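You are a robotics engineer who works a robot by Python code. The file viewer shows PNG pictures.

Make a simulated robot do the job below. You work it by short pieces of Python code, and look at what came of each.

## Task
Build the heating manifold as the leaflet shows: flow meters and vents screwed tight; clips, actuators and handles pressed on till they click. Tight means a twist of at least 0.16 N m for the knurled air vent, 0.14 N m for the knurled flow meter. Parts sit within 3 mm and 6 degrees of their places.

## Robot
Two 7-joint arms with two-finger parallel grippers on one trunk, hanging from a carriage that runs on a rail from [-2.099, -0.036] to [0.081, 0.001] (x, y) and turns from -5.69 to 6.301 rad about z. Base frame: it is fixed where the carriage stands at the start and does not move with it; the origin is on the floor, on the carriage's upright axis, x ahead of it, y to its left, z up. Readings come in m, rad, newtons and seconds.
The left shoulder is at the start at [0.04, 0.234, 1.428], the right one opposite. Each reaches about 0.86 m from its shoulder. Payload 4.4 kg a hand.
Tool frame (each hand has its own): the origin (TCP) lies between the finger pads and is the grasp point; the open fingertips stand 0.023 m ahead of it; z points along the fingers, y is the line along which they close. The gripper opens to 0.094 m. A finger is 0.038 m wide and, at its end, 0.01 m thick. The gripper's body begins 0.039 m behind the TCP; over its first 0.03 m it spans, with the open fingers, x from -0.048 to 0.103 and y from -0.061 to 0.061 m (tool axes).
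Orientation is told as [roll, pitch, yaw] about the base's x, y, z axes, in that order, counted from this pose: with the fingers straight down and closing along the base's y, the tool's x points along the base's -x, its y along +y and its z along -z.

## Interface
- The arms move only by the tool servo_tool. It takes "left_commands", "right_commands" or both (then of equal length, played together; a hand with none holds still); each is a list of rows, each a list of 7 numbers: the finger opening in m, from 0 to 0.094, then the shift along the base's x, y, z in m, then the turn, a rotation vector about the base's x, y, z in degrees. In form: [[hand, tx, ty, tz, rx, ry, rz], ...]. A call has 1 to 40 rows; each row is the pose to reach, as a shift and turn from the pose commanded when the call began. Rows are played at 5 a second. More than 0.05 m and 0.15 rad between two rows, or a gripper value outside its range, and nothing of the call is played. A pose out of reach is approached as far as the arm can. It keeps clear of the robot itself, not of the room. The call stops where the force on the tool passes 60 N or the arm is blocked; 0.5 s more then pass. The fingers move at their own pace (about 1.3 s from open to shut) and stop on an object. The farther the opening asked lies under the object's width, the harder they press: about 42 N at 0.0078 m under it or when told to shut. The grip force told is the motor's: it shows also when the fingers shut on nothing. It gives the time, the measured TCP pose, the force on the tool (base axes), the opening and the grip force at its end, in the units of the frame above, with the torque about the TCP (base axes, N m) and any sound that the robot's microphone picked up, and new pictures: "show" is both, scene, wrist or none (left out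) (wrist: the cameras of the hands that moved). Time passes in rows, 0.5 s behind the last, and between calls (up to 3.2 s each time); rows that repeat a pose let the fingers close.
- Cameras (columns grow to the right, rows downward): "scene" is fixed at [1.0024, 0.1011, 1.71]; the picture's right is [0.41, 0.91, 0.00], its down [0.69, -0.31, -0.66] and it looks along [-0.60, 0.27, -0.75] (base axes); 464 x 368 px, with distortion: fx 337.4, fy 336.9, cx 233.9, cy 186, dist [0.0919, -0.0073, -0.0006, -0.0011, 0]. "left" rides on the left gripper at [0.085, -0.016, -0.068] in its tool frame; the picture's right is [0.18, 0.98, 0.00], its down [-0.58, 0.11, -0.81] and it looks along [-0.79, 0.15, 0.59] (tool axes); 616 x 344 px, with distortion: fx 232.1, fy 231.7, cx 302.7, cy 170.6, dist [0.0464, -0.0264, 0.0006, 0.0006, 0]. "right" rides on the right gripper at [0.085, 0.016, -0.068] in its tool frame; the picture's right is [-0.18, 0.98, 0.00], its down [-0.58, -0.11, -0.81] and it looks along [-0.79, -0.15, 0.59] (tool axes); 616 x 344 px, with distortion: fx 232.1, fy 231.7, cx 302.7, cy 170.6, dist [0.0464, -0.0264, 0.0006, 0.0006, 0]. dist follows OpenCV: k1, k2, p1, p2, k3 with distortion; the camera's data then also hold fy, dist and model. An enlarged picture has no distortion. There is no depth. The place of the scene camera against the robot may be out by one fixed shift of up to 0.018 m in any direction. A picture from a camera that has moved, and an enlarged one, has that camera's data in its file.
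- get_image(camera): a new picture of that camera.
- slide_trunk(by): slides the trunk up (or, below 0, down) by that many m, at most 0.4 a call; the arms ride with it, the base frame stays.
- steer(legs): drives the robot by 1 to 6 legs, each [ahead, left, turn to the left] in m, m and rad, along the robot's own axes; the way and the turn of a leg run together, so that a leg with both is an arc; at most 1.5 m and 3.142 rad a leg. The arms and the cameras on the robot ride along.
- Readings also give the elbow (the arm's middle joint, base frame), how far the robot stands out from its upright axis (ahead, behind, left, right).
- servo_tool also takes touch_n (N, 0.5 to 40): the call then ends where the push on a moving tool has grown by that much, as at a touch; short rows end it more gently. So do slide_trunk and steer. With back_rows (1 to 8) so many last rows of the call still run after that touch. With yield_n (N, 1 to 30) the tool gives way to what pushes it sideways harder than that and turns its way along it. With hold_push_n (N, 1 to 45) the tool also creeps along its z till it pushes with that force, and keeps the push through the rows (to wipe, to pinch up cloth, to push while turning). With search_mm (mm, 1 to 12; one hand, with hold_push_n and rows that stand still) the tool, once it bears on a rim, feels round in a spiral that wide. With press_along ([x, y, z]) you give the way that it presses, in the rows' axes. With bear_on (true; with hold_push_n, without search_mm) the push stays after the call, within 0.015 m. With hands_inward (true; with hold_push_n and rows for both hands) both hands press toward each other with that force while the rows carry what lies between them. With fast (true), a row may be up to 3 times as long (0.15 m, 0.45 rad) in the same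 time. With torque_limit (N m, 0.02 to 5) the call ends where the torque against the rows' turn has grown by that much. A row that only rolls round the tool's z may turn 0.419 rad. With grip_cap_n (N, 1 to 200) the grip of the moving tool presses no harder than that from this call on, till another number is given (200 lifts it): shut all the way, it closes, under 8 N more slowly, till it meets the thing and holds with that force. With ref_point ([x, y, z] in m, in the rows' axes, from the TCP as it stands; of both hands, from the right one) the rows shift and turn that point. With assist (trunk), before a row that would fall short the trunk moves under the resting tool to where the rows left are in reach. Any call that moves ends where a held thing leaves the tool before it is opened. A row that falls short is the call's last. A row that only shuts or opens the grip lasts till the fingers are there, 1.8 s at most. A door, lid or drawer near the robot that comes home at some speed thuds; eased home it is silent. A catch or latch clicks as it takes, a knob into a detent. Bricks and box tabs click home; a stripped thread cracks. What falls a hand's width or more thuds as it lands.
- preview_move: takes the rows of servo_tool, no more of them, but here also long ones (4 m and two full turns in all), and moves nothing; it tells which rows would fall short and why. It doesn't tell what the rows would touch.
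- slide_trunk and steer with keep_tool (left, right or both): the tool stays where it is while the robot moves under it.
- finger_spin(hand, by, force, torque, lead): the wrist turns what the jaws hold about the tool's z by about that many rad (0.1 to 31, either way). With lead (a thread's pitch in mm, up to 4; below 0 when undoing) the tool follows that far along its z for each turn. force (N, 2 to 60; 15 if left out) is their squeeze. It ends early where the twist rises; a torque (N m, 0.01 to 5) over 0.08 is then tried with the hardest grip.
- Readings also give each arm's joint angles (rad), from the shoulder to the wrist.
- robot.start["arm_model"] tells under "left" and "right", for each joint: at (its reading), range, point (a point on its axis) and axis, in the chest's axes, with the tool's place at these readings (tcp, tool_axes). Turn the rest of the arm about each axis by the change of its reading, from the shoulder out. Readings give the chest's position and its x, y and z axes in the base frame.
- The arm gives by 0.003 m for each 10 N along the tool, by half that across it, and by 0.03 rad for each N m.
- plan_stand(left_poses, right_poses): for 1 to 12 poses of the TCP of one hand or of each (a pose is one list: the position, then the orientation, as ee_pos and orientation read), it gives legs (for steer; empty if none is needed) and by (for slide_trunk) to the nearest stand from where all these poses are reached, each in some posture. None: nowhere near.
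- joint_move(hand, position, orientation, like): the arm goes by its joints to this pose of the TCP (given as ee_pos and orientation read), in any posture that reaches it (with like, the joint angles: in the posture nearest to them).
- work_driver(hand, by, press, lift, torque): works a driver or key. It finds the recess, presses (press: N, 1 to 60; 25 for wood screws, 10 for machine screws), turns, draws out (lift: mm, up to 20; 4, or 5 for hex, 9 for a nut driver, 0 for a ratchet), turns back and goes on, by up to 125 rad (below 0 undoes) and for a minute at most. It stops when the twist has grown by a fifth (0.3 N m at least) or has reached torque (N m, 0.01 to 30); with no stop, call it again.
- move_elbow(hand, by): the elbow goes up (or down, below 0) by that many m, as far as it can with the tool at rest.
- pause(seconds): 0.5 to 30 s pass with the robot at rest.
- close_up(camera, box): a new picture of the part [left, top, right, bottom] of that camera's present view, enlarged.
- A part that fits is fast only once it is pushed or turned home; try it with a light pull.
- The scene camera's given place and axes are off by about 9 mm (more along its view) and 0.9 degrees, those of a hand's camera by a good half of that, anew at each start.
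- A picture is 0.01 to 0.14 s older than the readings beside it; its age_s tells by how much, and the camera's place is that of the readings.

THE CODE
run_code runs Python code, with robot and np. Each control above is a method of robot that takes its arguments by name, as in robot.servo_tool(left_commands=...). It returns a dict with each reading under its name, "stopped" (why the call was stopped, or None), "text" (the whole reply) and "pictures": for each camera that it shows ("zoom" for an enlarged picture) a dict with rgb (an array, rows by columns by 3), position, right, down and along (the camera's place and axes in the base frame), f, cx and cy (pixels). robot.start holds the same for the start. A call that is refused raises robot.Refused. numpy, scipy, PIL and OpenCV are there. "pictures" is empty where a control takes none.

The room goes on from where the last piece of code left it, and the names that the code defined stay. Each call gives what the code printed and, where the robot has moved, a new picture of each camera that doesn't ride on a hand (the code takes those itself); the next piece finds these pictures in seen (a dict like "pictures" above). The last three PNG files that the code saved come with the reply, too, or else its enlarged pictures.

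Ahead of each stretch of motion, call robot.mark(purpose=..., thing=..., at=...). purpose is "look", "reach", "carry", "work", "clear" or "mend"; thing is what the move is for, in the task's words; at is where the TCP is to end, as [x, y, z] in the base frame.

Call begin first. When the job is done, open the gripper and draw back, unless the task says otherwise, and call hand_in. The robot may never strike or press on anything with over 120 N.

Request:
begin()

```text
The code runs in /workdir/runs/start0.
time: 0.0
left_ee_pos: [0.3145, 0.423, 1.1329]
left_orientation: [-0.002, 0.001, 0.001]
left_force: [0.4, -0.5, 0.1]
left_wrist_torque: [-0.03, -0.02, 0.02]
left_opening: 0.0939
left_grip_force: 0.0
left_joint angles: [-0.339, 1.319, 0.051, 2.26, 1.197, -1.499, 0.653]
left_elbow: [0.0416, 0.5987, 1.3309]
right_ee_pos: [0.5853, 0.0931, 1.2405]
right_orientation: [-0.001, 0.0, -0.001]
right_force: [0.3, 0.0, -0.3]
right_wrist_torque: [-0.01, 0.02, 0.0]
right_opening: 0.0937
right_grip_force: 0.1
right_joint angles: [1.492, -0.052, -1.511, 1.054, -1.67, 1.588, -2.039]
right_elbow: [0.412, -0.1826, 1.401]
trunk travel left (down, up): [-0.725, 0.045]
robot x, y, heading: [0.003, -0.0017, 0.004]
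stands out: [0.638, 0.094, 0.677, 0.295]
chest position: [-0.0012, 0.0003, 1.4272]
chest axes: [[1.0, 0.0, 0.0], [0.0, 1.0, 0.0], [0.0, 0.0, 1.0]]
at 0 s; pictures: scene
```

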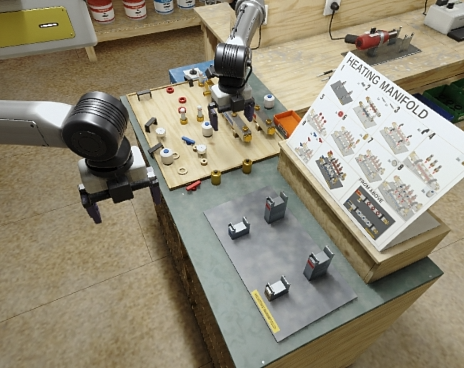

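```python
import numpy as np, cv2, json
from PIL import Image
print(robot.start.keys())
print(robot.start['arm_model'])
for k,v in robot.start['pictures'].items():
    print(k,{a:b for a,b in v.items() if a!='rgb'})
def save(p,name):
    Image.fromarray(p['rgb'].astype(np.uint8)).save(name)
r=robot.close_up(camera='scene',box=[280,45,464,255]); p=r['pictures']['zoom']; print(p['rgb'].shape, r['text']); save(p,'a.png')
r=robot.close_up(camera='scene',box=[120,60,300,200]); p=r['pictures']['zoom']; save(p,'b.png')
r=robot.close_up(camera='scene',box=[190,170,370,350]); p=r['pictures']['zoom']; save(p,'c.png')
```

```text
dict_keys(['stopped', 'text', 'time', 'left_ee_pos', 'left_orientation', 'left_force', 'left_wrist_torque', 'left_opening', 'left_grip_force', 'left_joint angles', 'left_elbow', 'right_ee_pos', 'right_orientation', 'right_force', 'right_wrist_torque', 'right_opening', 'right_grip_force', 'right_joint angles', 'right_elbow', 'trunk travel left (down, up)', 'robot x, y, heading', 'stands out', 'chest position', 'chest axes', 'pictures', 'arm_model'])
{'left': {'at': [-0.33912, 1.31929, 0.04992, 2.2602, 1.19764, -1.49871, 0.65363], 'range': [[-1.15192, 2.96706], [-0.40143, 2.56563], [-2.56563, 2.56563], [0.03491, 2.51327], [-2.86234, 2.86234], [-2.00713, 2.00713], [-3.00197, 3.00197]], 'point': [[0.04, 0.1614, 0.0], [0.04, 0.2343, 0.0], [0.0307, 0.3432, -0.0264], [0.0389, 0.5975, -0.0969], [0.1385, 0.5579, -0.1157], [0.3137, 0.4236, -0.1316], [0.3137, 0.4236, -0.1866]], 'axis': [[0.0, -1.0, 0.0], [0.943, 0.0, -0.3327], [0.0828, -0.9685, 0.2347], [-0.2748, -0.2486, -0.9288], [-0.7918, 0.6066, 0.0719], [-0.6081, -0.7938, -0.0001], [-0.0001, 0.0, 1.0]], 'slides': [False, False, False, False, False, False, False], 'tcp': [0.3137, 0.4236, -0.2936], 'tool_axes': [[-1.0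, 0.0001, -0.0001], [0.0001, 1.0, 0.0], [0.0001, 0.0, -1.0]]}, 'right': {'at': [1.49226, -0.05219, -1.51093, 1.05383, -1.67045, 1.58738, -2.03872], 'range': [[-1.15192, 2.96706], [-0.40143, 2.56563], [-2.56563, 2.56563], [0.03491, 2.51327], [-2.86234, 2.86234], [-2.00713, 2.00713], [-3.00197, 3.00197]], 'point': [[0.04, -0.1614, 0.0], [0.04, -0.2344, 0.0], [0.1519, -0.2285, -0.0088], [0.4114, -0.1837, -0.0273], [0.4861, -0.1047, -0.0287], [0.586, 0.0928, -0.025], [0.586, 0.0928, -0.08]], 'axis': [[0.0, -1.0, 0.0], [-0.0784, 0.0, -0.9969], [0.9956, 0.0521, -0.0783], [0.0814, -0.0597, 0.9949], [0.4512, 0.8923, 0.0166], [-0.8924, 0.4512, 0.0001], [-0.0001, 0.0, -1.0]], 'slides': [False, False, False, False, False, False, False], 'tcp': [0.586, 0.0928, -0.187], 'tool_axes': [[-1.0, 0.0001, 0.0001], [0.0001, 1.0, 0.0], [-0.0001, 0.0, -1.0]]}}
scene {'position': array([1.0024, 0.1011, 1.71  ]), 'right': array([0.4113, 0.9115, 0.    ]), 'down': array([ 0.6869, -0.31  , -0.6573]), 'along': array([-0.5991,  0.2704, -0.7536]), 'f': 337.4, 'cx': 233.9, 'cy': 186.0, 'fy': 336.9, 'dist': array([ 0.0919, -0.0073, -0.0006, -0.0011,  0.    ]), 'model': 'radial', 'age_s': 0.111}
right {'position': array([0.5007, 0.1101, 1.309 ]), 'right': array([1.842e-01, 9.829e-01, 4.000e-04]), 'down': array([ 0.5831, -0.1096,  0.805 ]), 'along': array([ 0.7913, -0.148 , -0.5933]), 'f': 232.1, 'cx': 302.7, 'cy': 170.6, 'fy': 231.7, 'dist': array([ 0.0464, -0.0264,  0.0006,  0.0006,  0.    ]), 'model': 'radial', 'age_s': 0.029}
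left {'position': array([0.2266, 0.4075, 1.2029]), 'right': array([-1.854e-01,  9.826e-01, -5.000e-04]), 'down': array([0.5813, 0.1101, 0.8062]), 'along': array([ 0.7923,  0.1492, -0.5917]), 'f': 232.1, 'cx': 302.7, 'cy': 170.6, 'fy': 231.7, 'dist': array([ 0.0464, -0.0264,  0.0006,  0.0006,  0.    ]), 'model': 'radial', 'age_s': 0.041}
(374, 464, 3) 1.80 times; it has an f, cx and cy of its own
at 0 s; pictures: a.png, b.png, c.png
```

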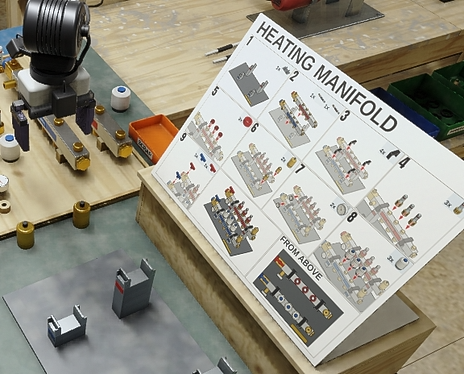

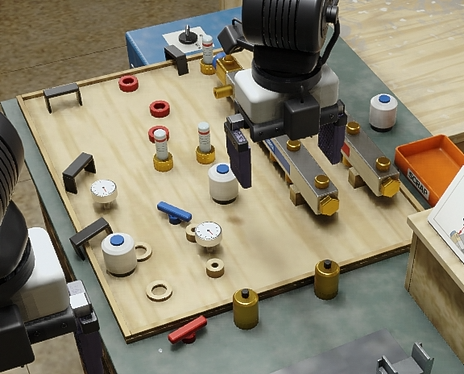

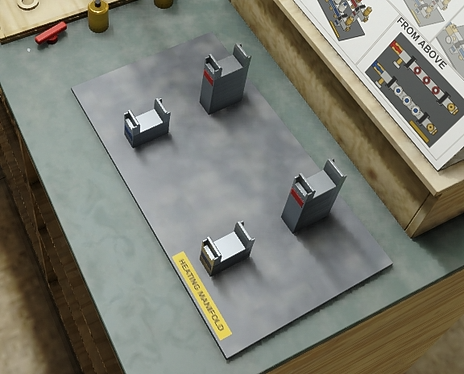

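```python
def cu(cam,box,name=None,scale=1):
    r=robot.close_up(camera=cam,box=box); p=r['pictures']['zoom']
    if name:
        im=p['rgb'].astype(np.uint8)
        if scale!=1: im=cv2.resize(im,None,fx=scale,fy=scale,interpolation=cv2.INTER_CUBIC)
        Image.fromarray(im).save(name)
    return p
def gi(cam,name=None,scale=1):
    r=robot.get_image(camera=cam); p=r['pictures'][cam]
    if name:
        im=p['rgb'].astype(np.uint8)
        if scale!=1: im=cv2.resize(im,None,fx=scale,fy=scale,interpolation=cv2.INTER_CUBIC)
        Image.fromarray(im).save(name)
    return p
L0=gi('left','a.png',2); R0=gi('right','b.png',2); S0=gi('scene','c.png',2)
```

```text
at 0 s; pictures: a.png, b.png, c.png
```

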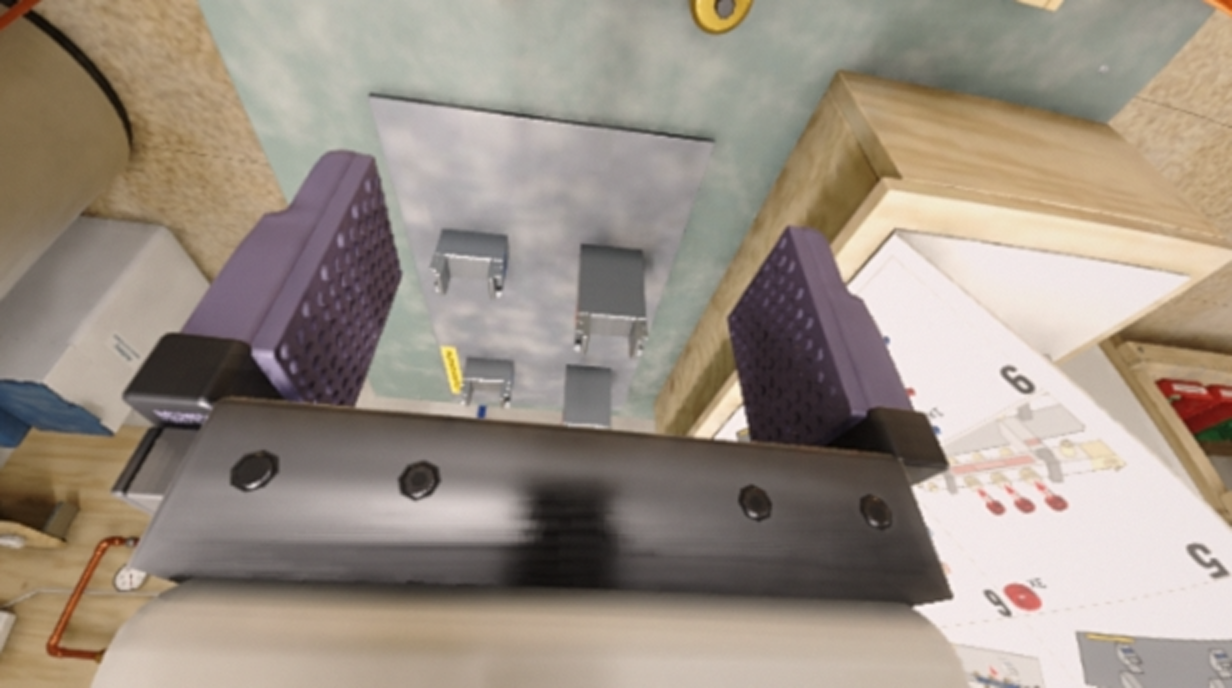

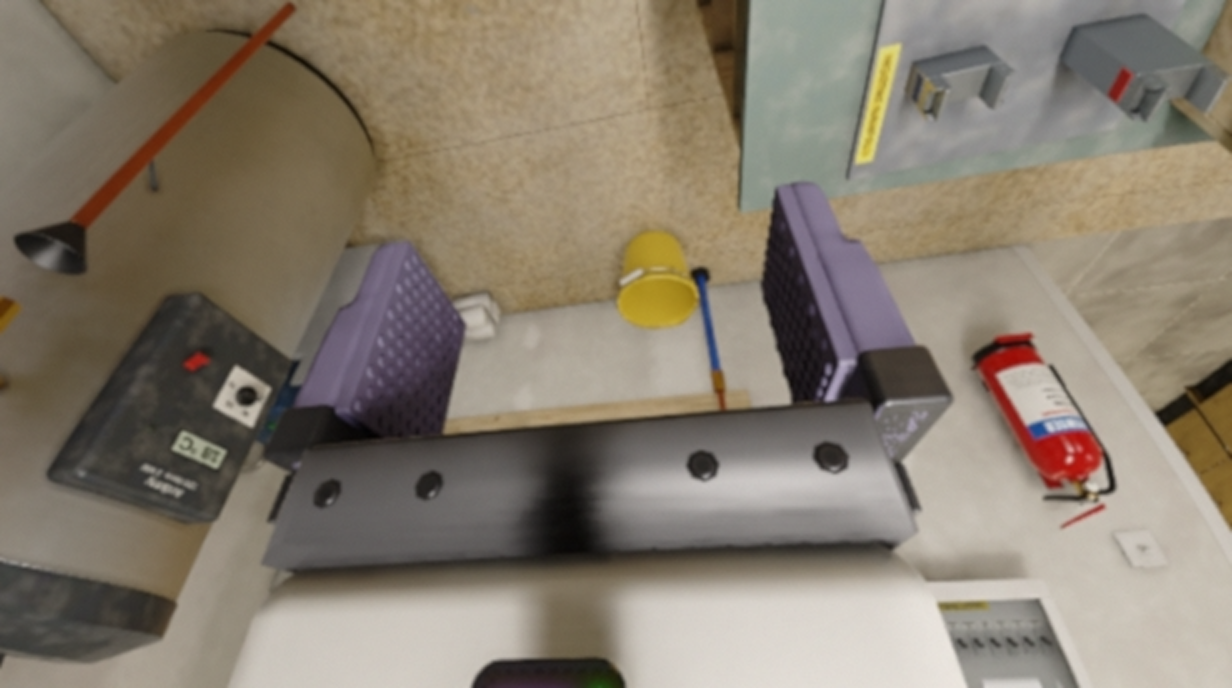

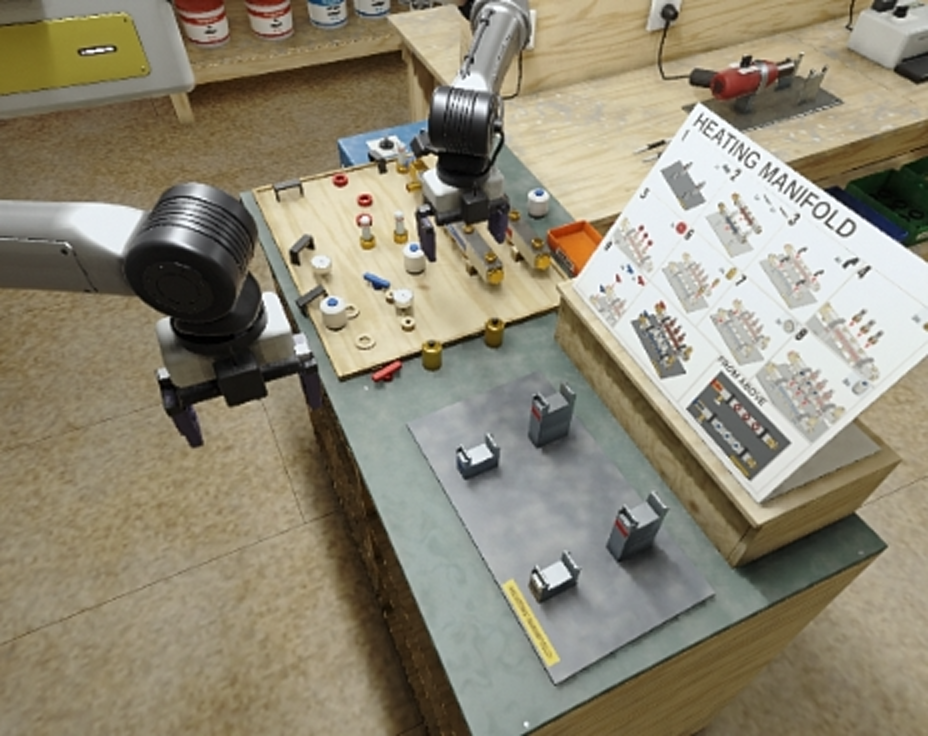

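```python
p=cu('scene',[315,50,392,112],'a.png',2)
p=cu('scene',[370,90,447,152],'b.png',2)
p=cu('scene',[395,125,464,187],'c.png',2)
print(p['rgb'].shape)
```

```text
(374, 464, 3)
at 0 s; pictures: a.png, b.png, c.png
```

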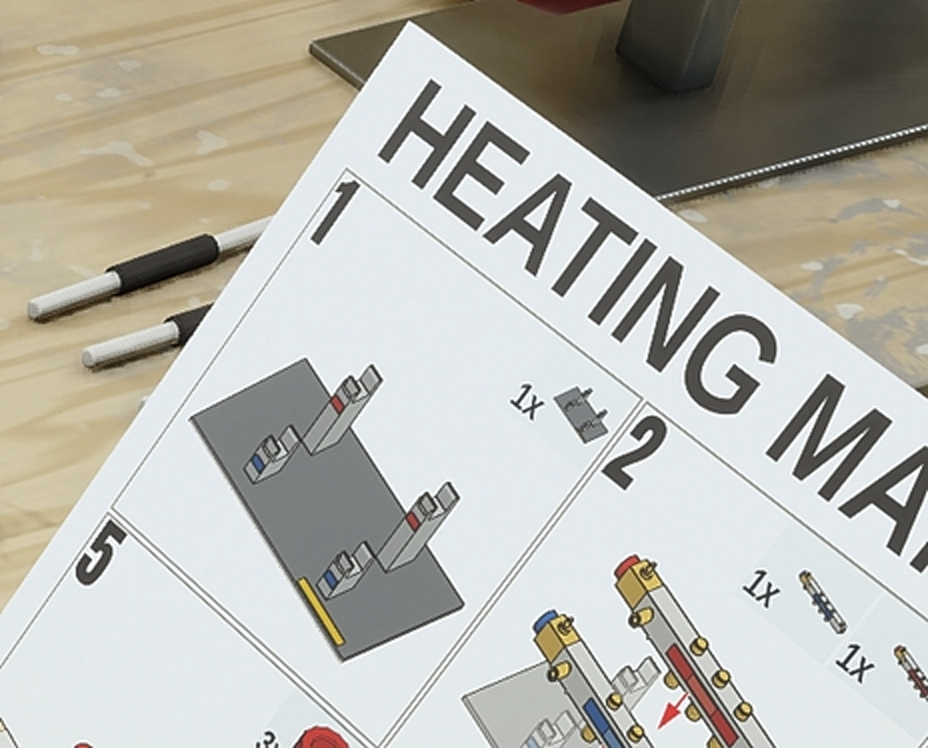

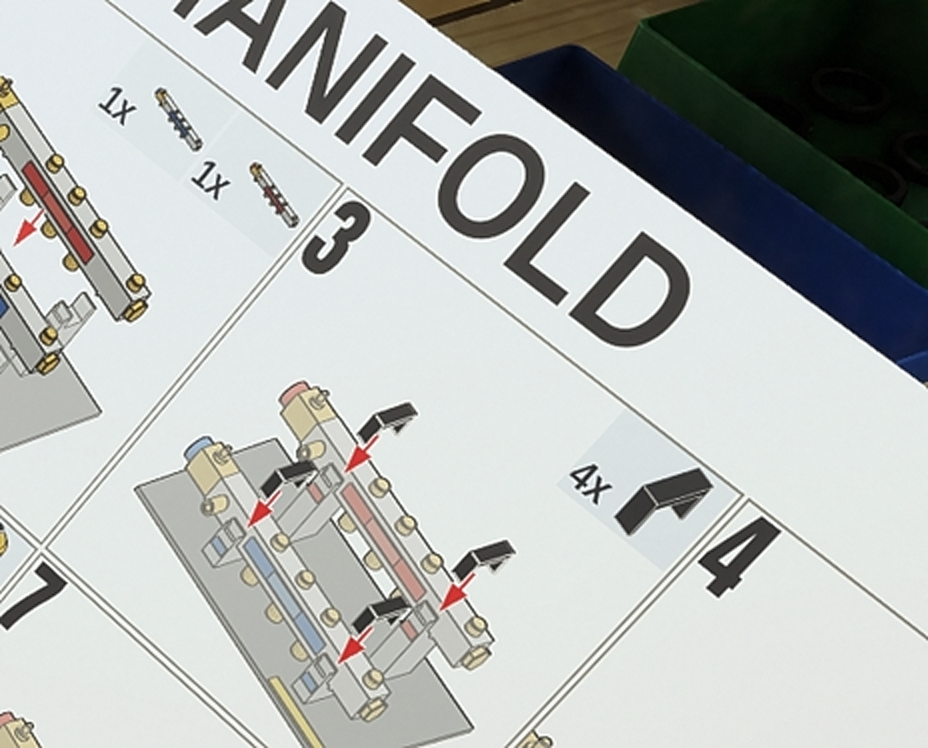

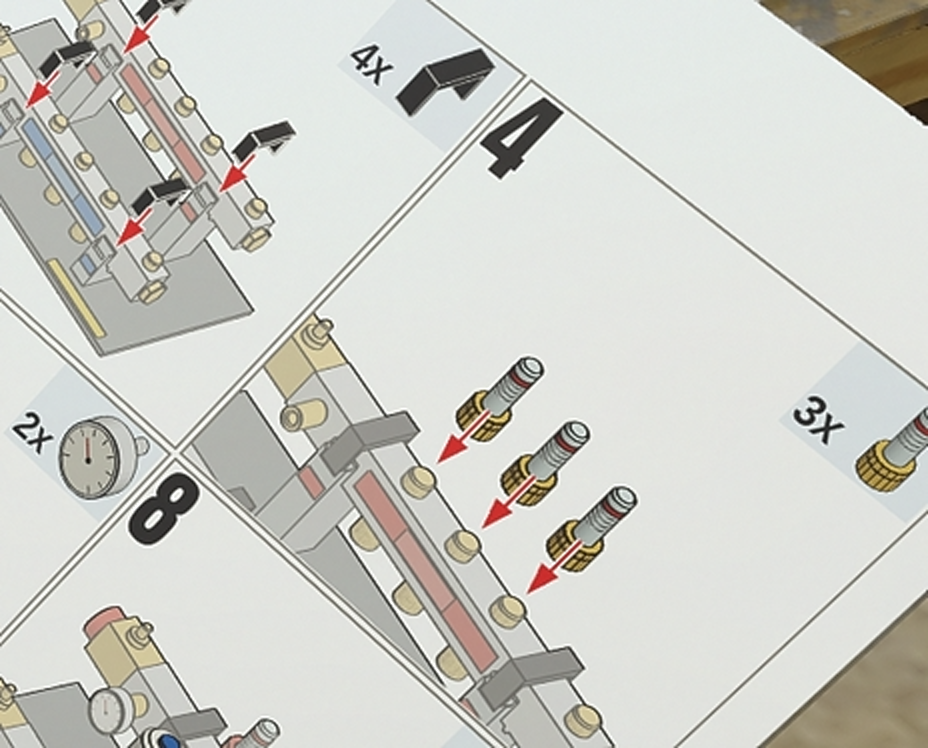

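```python
def K_of(p):
    return np.array([[p['f'],0,p['cx']],[0,p.get('fy',p['f']),p['cy']],[0,0,1.]])
def R_of(p):
    R=np.stack([p['right'],p['down'],p['along']],1).astype(float)
    U,_,Vt=np.linalg.svd(R); return U@Vt
def D_of(p):
    d=p.get('dist',None)
    return np.zeros(5) if d is None else np.array(d,float)
def ray(p,u,v):
    x=cv2.undistortPoints(np.array([[[u,v]]],float),K_of(p),D_of(p))[0,0]
    d=R_of(p)@np.array([x[0],x[1],1.]); return d/np.linalg.norm(d)
def proj(p,X):
    X=np.atleast_2d(np.array(X,float))
    Xc=(X-p['position'])@R_of(p)
    uv,_=cv2.projectPoints(Xc.reshape(-1,1,3),np.zeros(3),np.zeros(3),K_of(p),D_of(p))
    return uv.reshape(-1,2)
def onz(p,u,v,z):
    d=ray(p,u,v); t=(z-p['position'][2])/d[2]; return p['position']+t*d
def tri(obs):
    A=np.zeros((3,3)); b=np.zeros(3)
    for p,u,v in obs:
        d=ray(p,u,v); M=np.eye(3)-np.outer(d,d); A+=M; b+=M@p['position']
    X=np.linalg.solve(A,b)
    res=[np.linalg.norm(np.cross(X-p['position'],ray(p,u,v))) for p,u,v in obs]
    return X,np.array(res)
print({a:b for a,b in p.items() if a!='rgb'})
tiles=[]
for x0 in range(280,464,52):
    for y0 in range(45,255,42):
        x1=min(x0+70,464); 
        tiles.append(cu('scene',[x1-70,y0,x1,y0+56]))
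print(len(tiles))
# leaflet plane from rays
TL=ray(S0,347.5,52); BL=ray(S0,286.5,143); BR=ray(S0,380,250)
print(TL,BL,BR)
```

```text
{'position': array([1.0024, 0.1011, 1.71  ]), 'right': array([0.4113, 0.9115, 0.    ]), 'down': array([ 0.6869, -0.31  , -0.6573]), 'along': array([-0.5991,  0.2704, -0.7536]), 'f': 2075.5, 'cx': -923.3, 'cy': 367.4, 'age_s': 0.111}
20
[-0.65098864  0.61576464 -0.44390055] [-0.61037355  0.44260599 -0.65692013] [-0.2683456   0.54441768 -0.79473268]
at 0 s; pictures: 028_zoom.png, 029_zoom.png, 030_zoom.png
```

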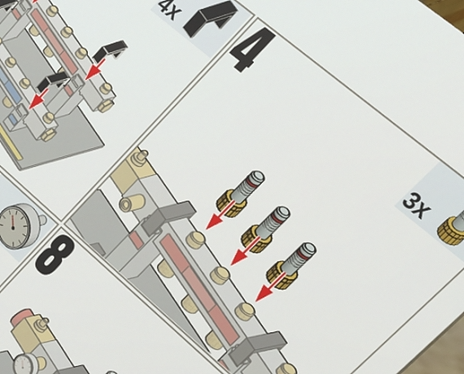

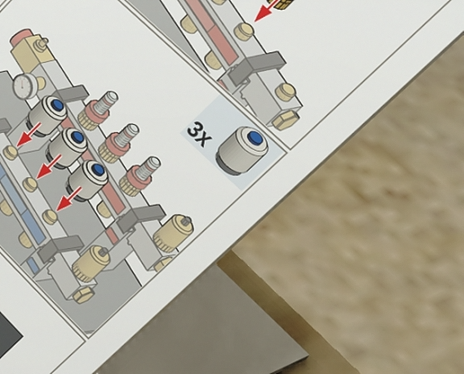

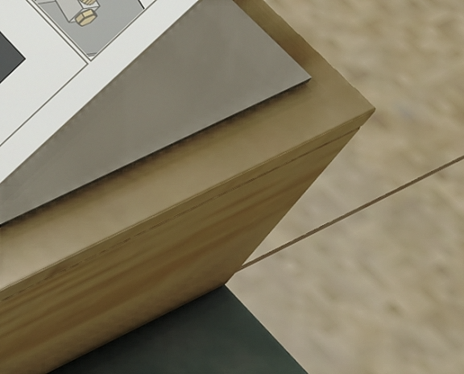

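```python
C=S0['position']
z0=1.0
PBL=C+BL*(z0-C[2])/BL[2]; PBR=C+BR*(z0-C[2])/BR[2]
e1=(PBR-PBL); W=np.linalg.norm(e1); e1/=W
t=np.dot(PBL-C,e1)/np.dot(TL,e1); PTL=C+t*TL
e2=PBL-PTL; H=np.linalg.norm(e2); e2/=H
print(PBL,PBR,PTL,W,H)
def mosaic(tiles,O,e1,e2,W,H,s):
    w=int(W*s); h=int(H*s)
    uu,vv=np.meshgrid(np.arange(w)/s,np.arange(h)/s)
    X=O+uu[...,None]*e1+vv[...,None]*e2
    out=np.zeros((h,w,3)); wt=np.zeros((h,w))
    for p in tiles:
        Xc=(X-p['position'])@R_of(p)
        if np.any(D_of(p)!=0):
            d=D_of(p); x=Xc[...,0]/Xc[...,2]; y=Xc[...,1]/Xc[...,2]; r2=x*x+y*y
            k=1+d[0]*r2+d[1]*r2*r2
            xd=x*k+2*d[2]*x*y+d[3]*(r2+2*x*x); yd=y*k+d[2]*(r2+2*y*y)+2*d[3]*x*y
            u=p['f']*xd+p['cx']; v=p.get('fy',p['f'])*yd+p['cy']; u[r2>3]=-1e4
        else:
            u=p['f']*Xc[...,0]/Xc[...,2]+p['cx']; v=p.get('fy',p['f'])*Xc[...,1]/Xc[...,2]+p['cy']
        hh,ww=p['rgb'].shape[:2]
        m=np.clip(np.minimum(np.minimum(u,ww-1-u),np.minimum(v,hh-1-v)),0,40)*(Xc[...,2]>0)
        im=cv2.remap(p['rgb'].astype(np.float32),u.astype(np.float32),v.astype(np.float32),cv2.INTER_CUBIC)
        out+=im*m[...,None]; wt+=m
    return np.clip(out/np.maximum(wt,1e-6)[...,None],0,255).astype(np.uint8)
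LF=mosaic(tiles,PTL,e1,e2,W,H,2400/W)
print(LF.shape)
Image.fromarray(LF).resize((1400,int(1400*H/W))).save('a.png')
h=LF.shape[0]
Image.fromarray(LF[int(h*.38):,:1200]).save('b.png')
Image.fromarray(LF[int(h*.38):,1200:]).save('c.png')
```

```text
[0.34270759 0.57946904 1.        ] [0.76266482 0.58747304 1.        ] [0.33988109 0.72777102 1.25823712] 0.42003349879839746 0.2978050968558348
(1701, 2400, 3)
at 0 s; pictures: a.png, b.png, c.png
```

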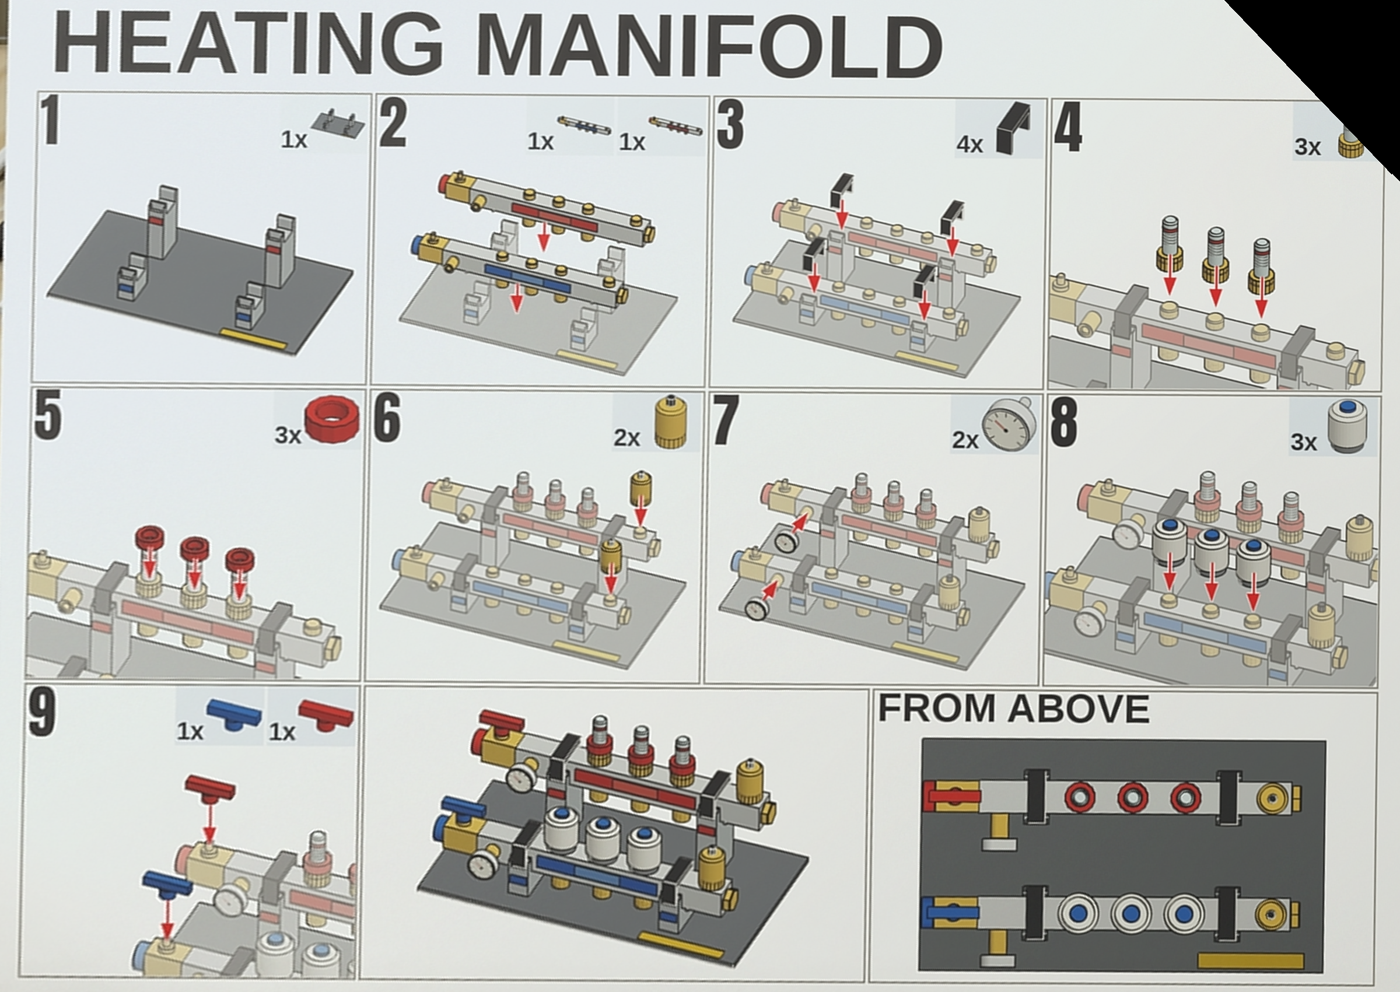

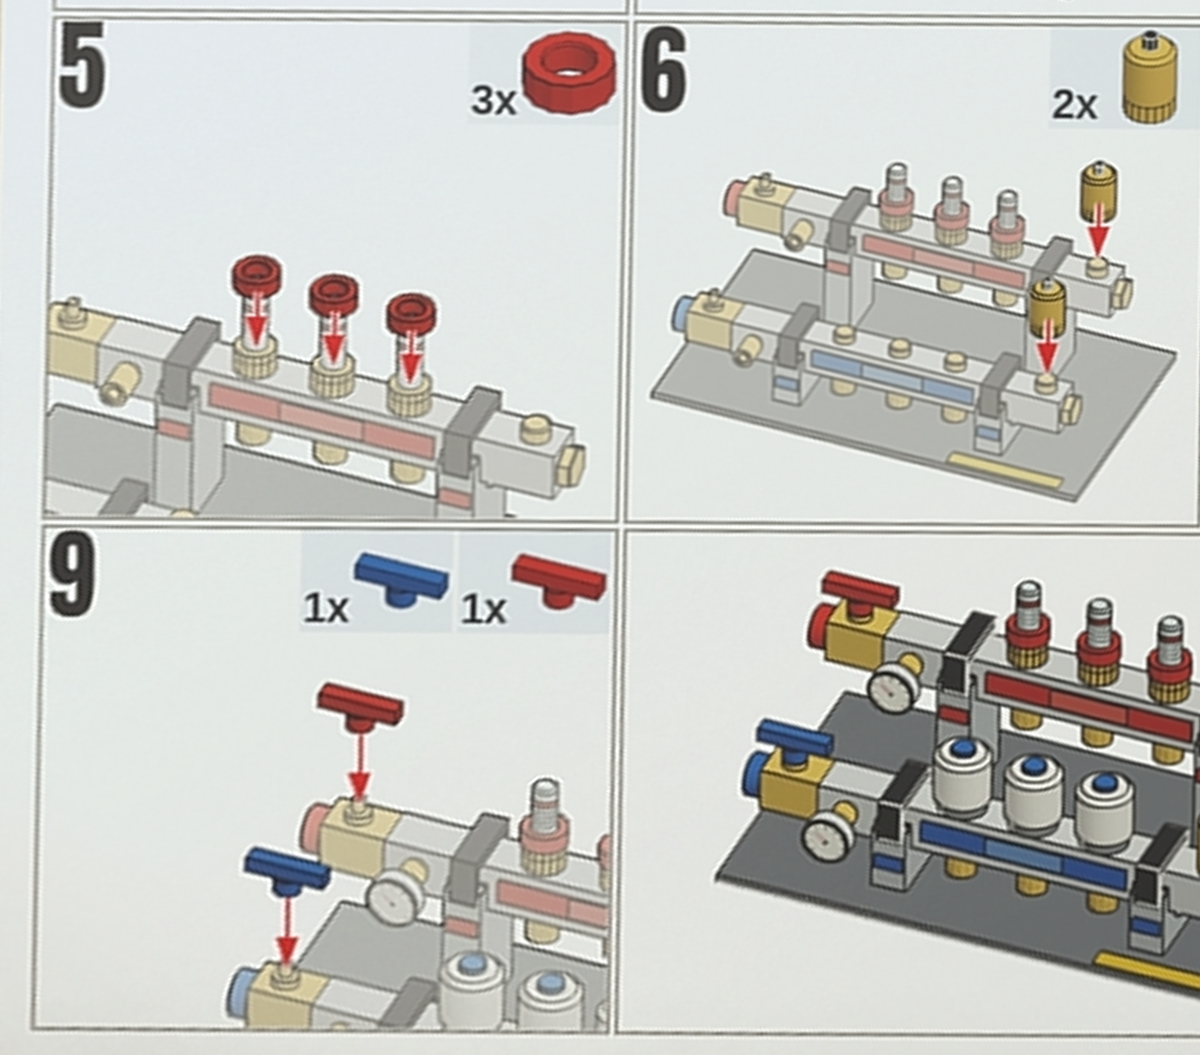

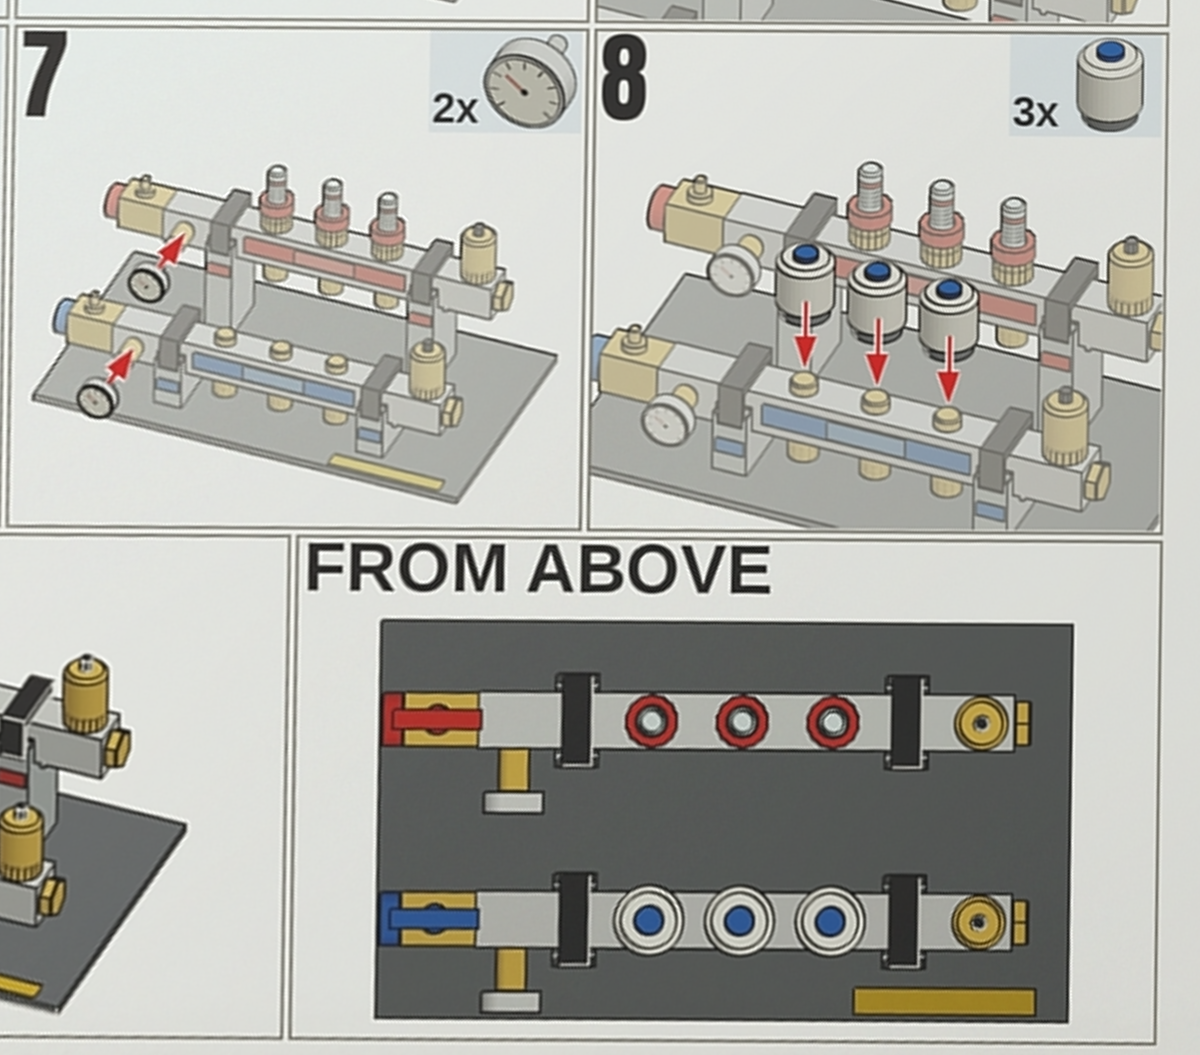

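```python
Image.fromarray(LF[150:680,40:1220]).resize((1770,795),Image.BICUBIC).save('a.png')
Image.fromarray(LF[150:680,1200:2400]).resize((1800,795),Image.BICUBIC).save('b.png')
tt=[]
for x0 in range(110,300,55):
    for y0 in range(55,200,45):
        tt.append(cu('scene',[x0,y0,x0+75,y0+60]))
# mosaic in image plane
def img_mosaic(tiles,base,box,s):
    R=R_of(base); 
    d=1.0
    x0=(box[0]-base['cx'])/base['f']; y0=(box[1]-base['cy'])/base['f']
    O=base['position']+R@np.array([x0,y0,1.])
    W=(box[2]-box[0])/base['f']; H=(box[3]-box[1])/base['f']
    im=mosaic(tiles,O,R[:,0],R[:,1],W,H,base['f']*s)
    q=dict(base); q['rgb']=im; q['f']=base['f']*s; q['fy']=q['f']; q['cx']=-x0*q['f']; q['cy']=-y0*q['f']; q['dist']=np.zeros(5)
    return q
TR0=img_mosaic(tt,S0,[115,60,310,200],8); save(TR0,'c.png')
```

```text
at 0 s; pictures: a.png, b.png, c.png
```

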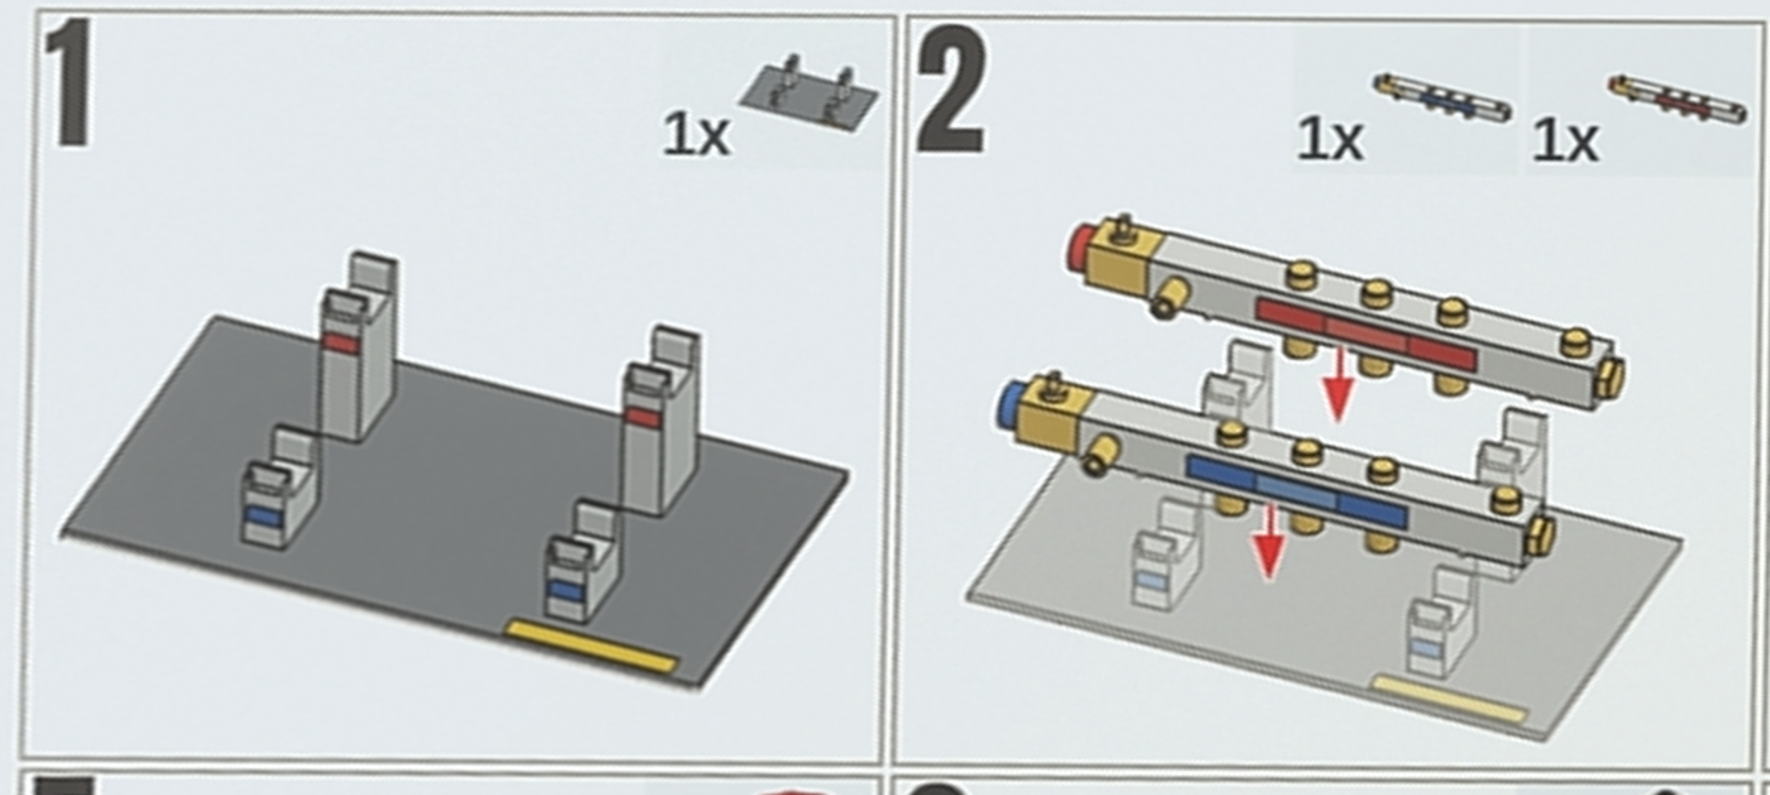

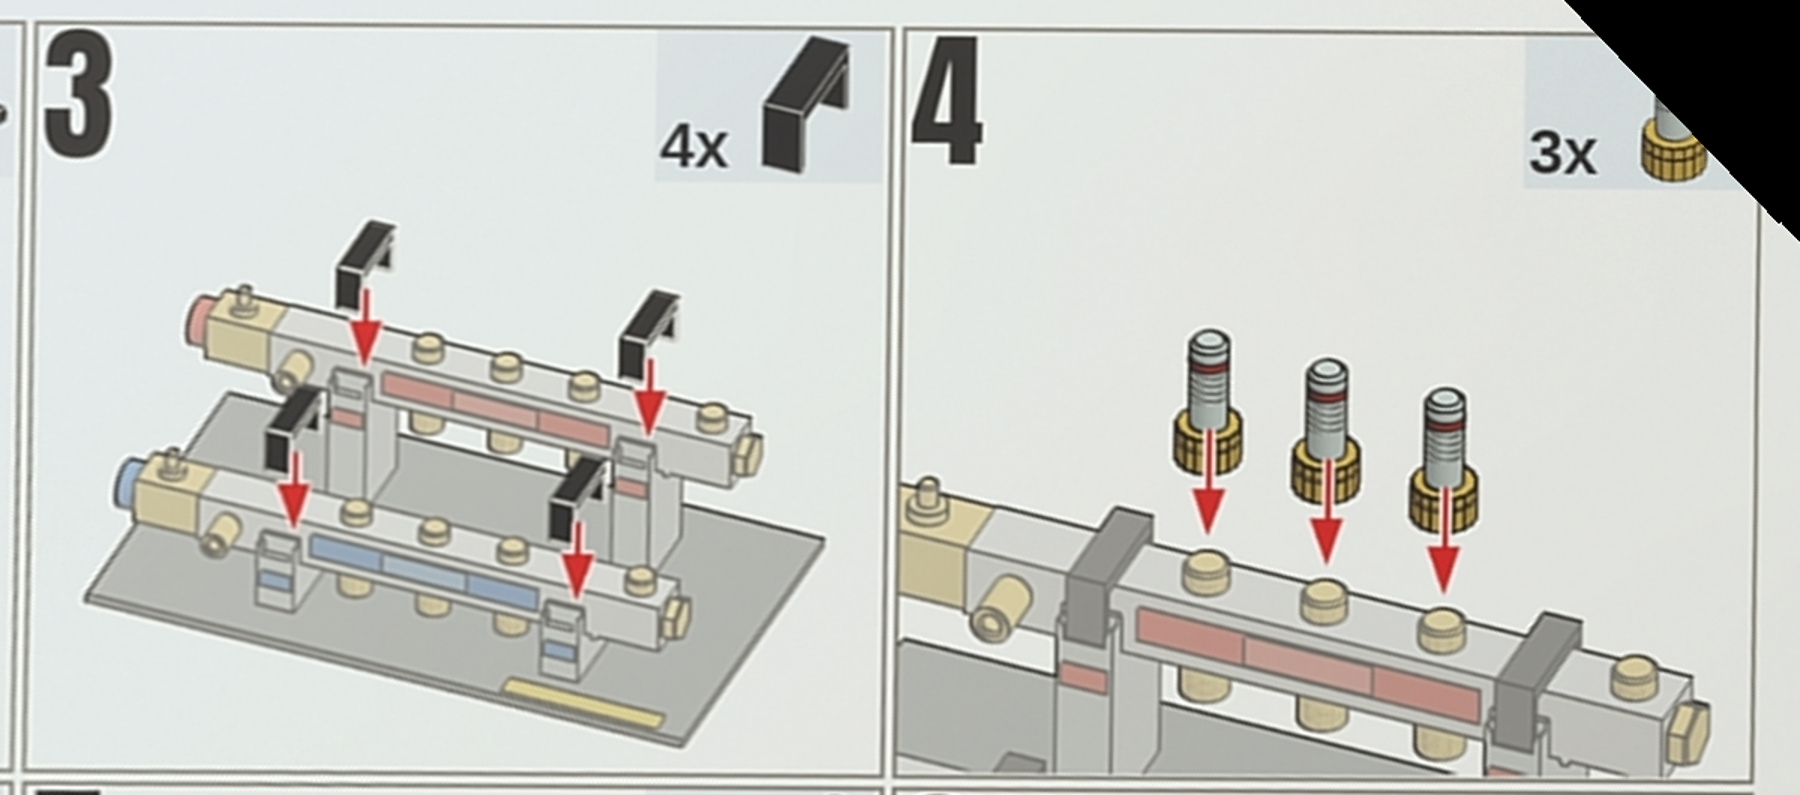

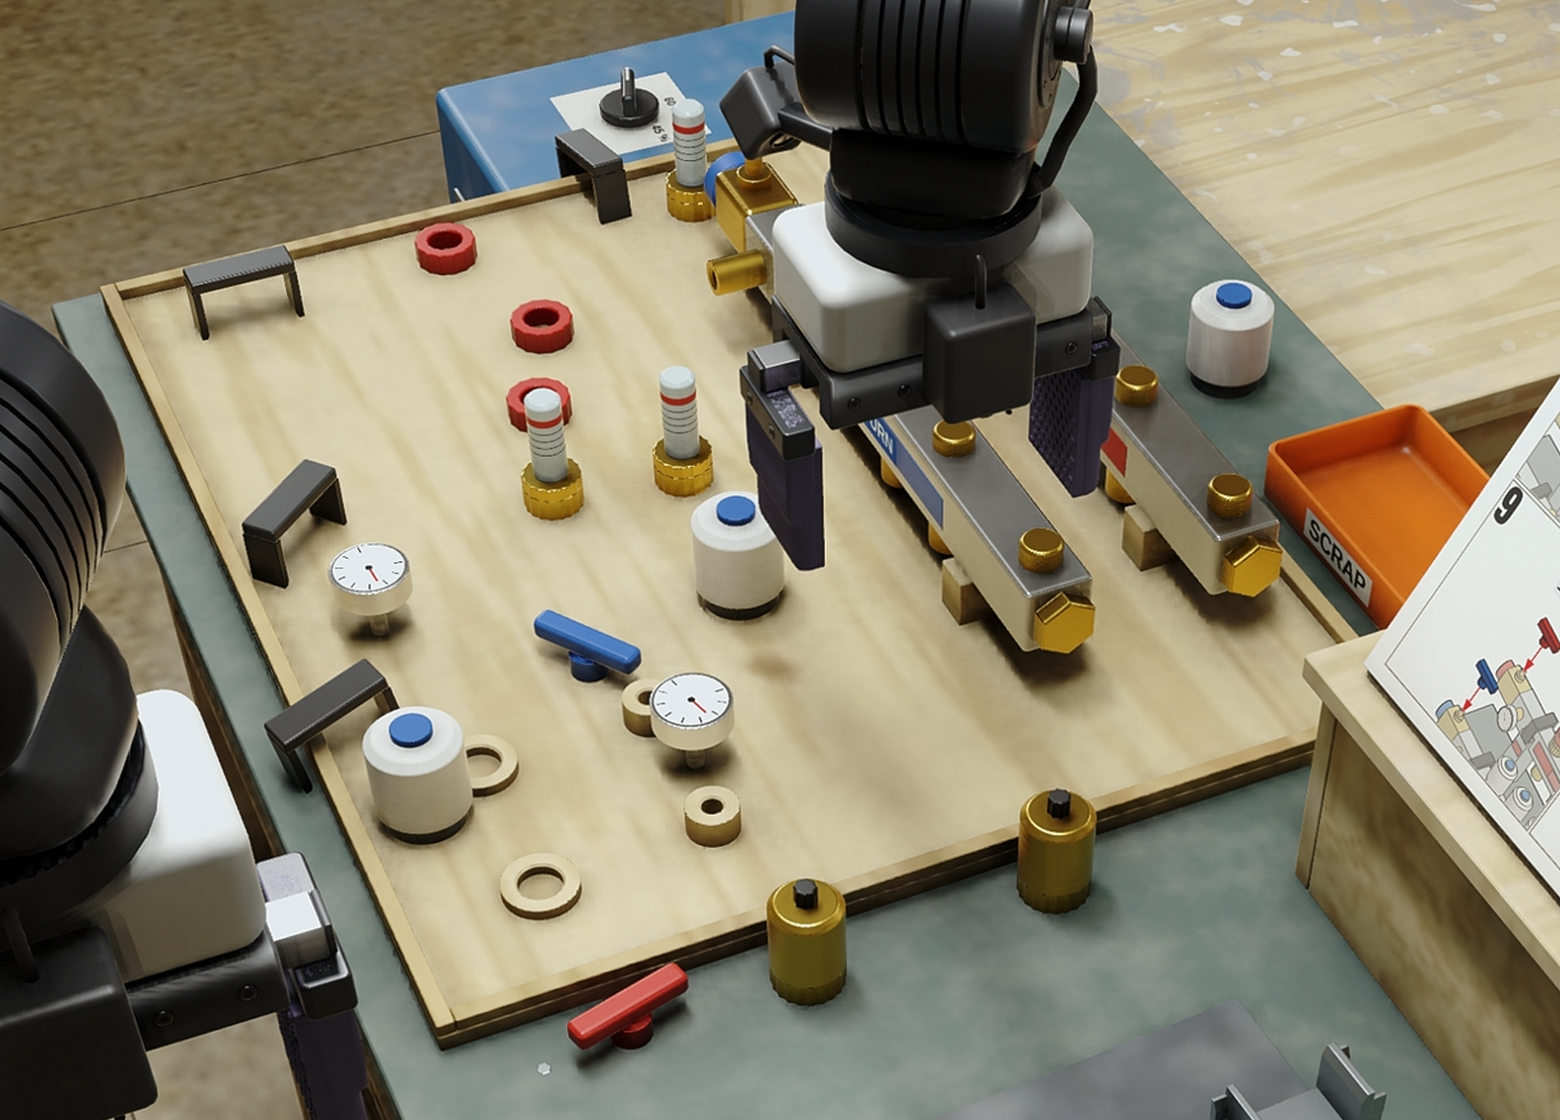

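```python
def hires(cam,box,s=6,base=None,zoom=6):
    if base is None: base=gi(cam)
    Hh,Ww=base['rgb'].shape[:2]
    tw,th=Ww/zoom,Hh/zoom
    m=4
    b=[max(0,box[0]-m),max(0,box[1]-m),min(Ww,box[2]+m),min(Hh,box[3]+m)]
    nx=max(1,int(np.ceil((b[2]-b[0]-tw)/(tw*0.8)))+1); ny=max(1,int(np.ceil((b[3]-b[1]-th)/(th*0.8)))+1)
    xs=np.linspace(b[0],b[2]-tw,nx) if nx>1 else [np.clip((b[0]+b[2]-tw)/2,0,Ww-tw)]
    ys=np.linspace(b[1],b[3]-th,ny) if ny>1 else [np.clip((b[1]+b[3]-th)/2,0,Hh-th)]
    ts=[cu(cam,[int(x),int(y),int(x+tw),int(y+th)]) for x in xs for y in ys]
    b0=dict(base); 
    for k in ('position','right','down','along'): b0[k]=ts[0][k]
    return img_mosaic(ts,b0,box,s)
PS=hires('scene',[195,175,365,345],7); save(PS,'a.png')
PL=hires('left',[175,0,385,215],6); save(PL,'b.png')
PR=hires('right',[410,0,616,110],7); save(PR,'c.png')
```

```text
at 0 s; pictures: a.png, b.png, c.png
```

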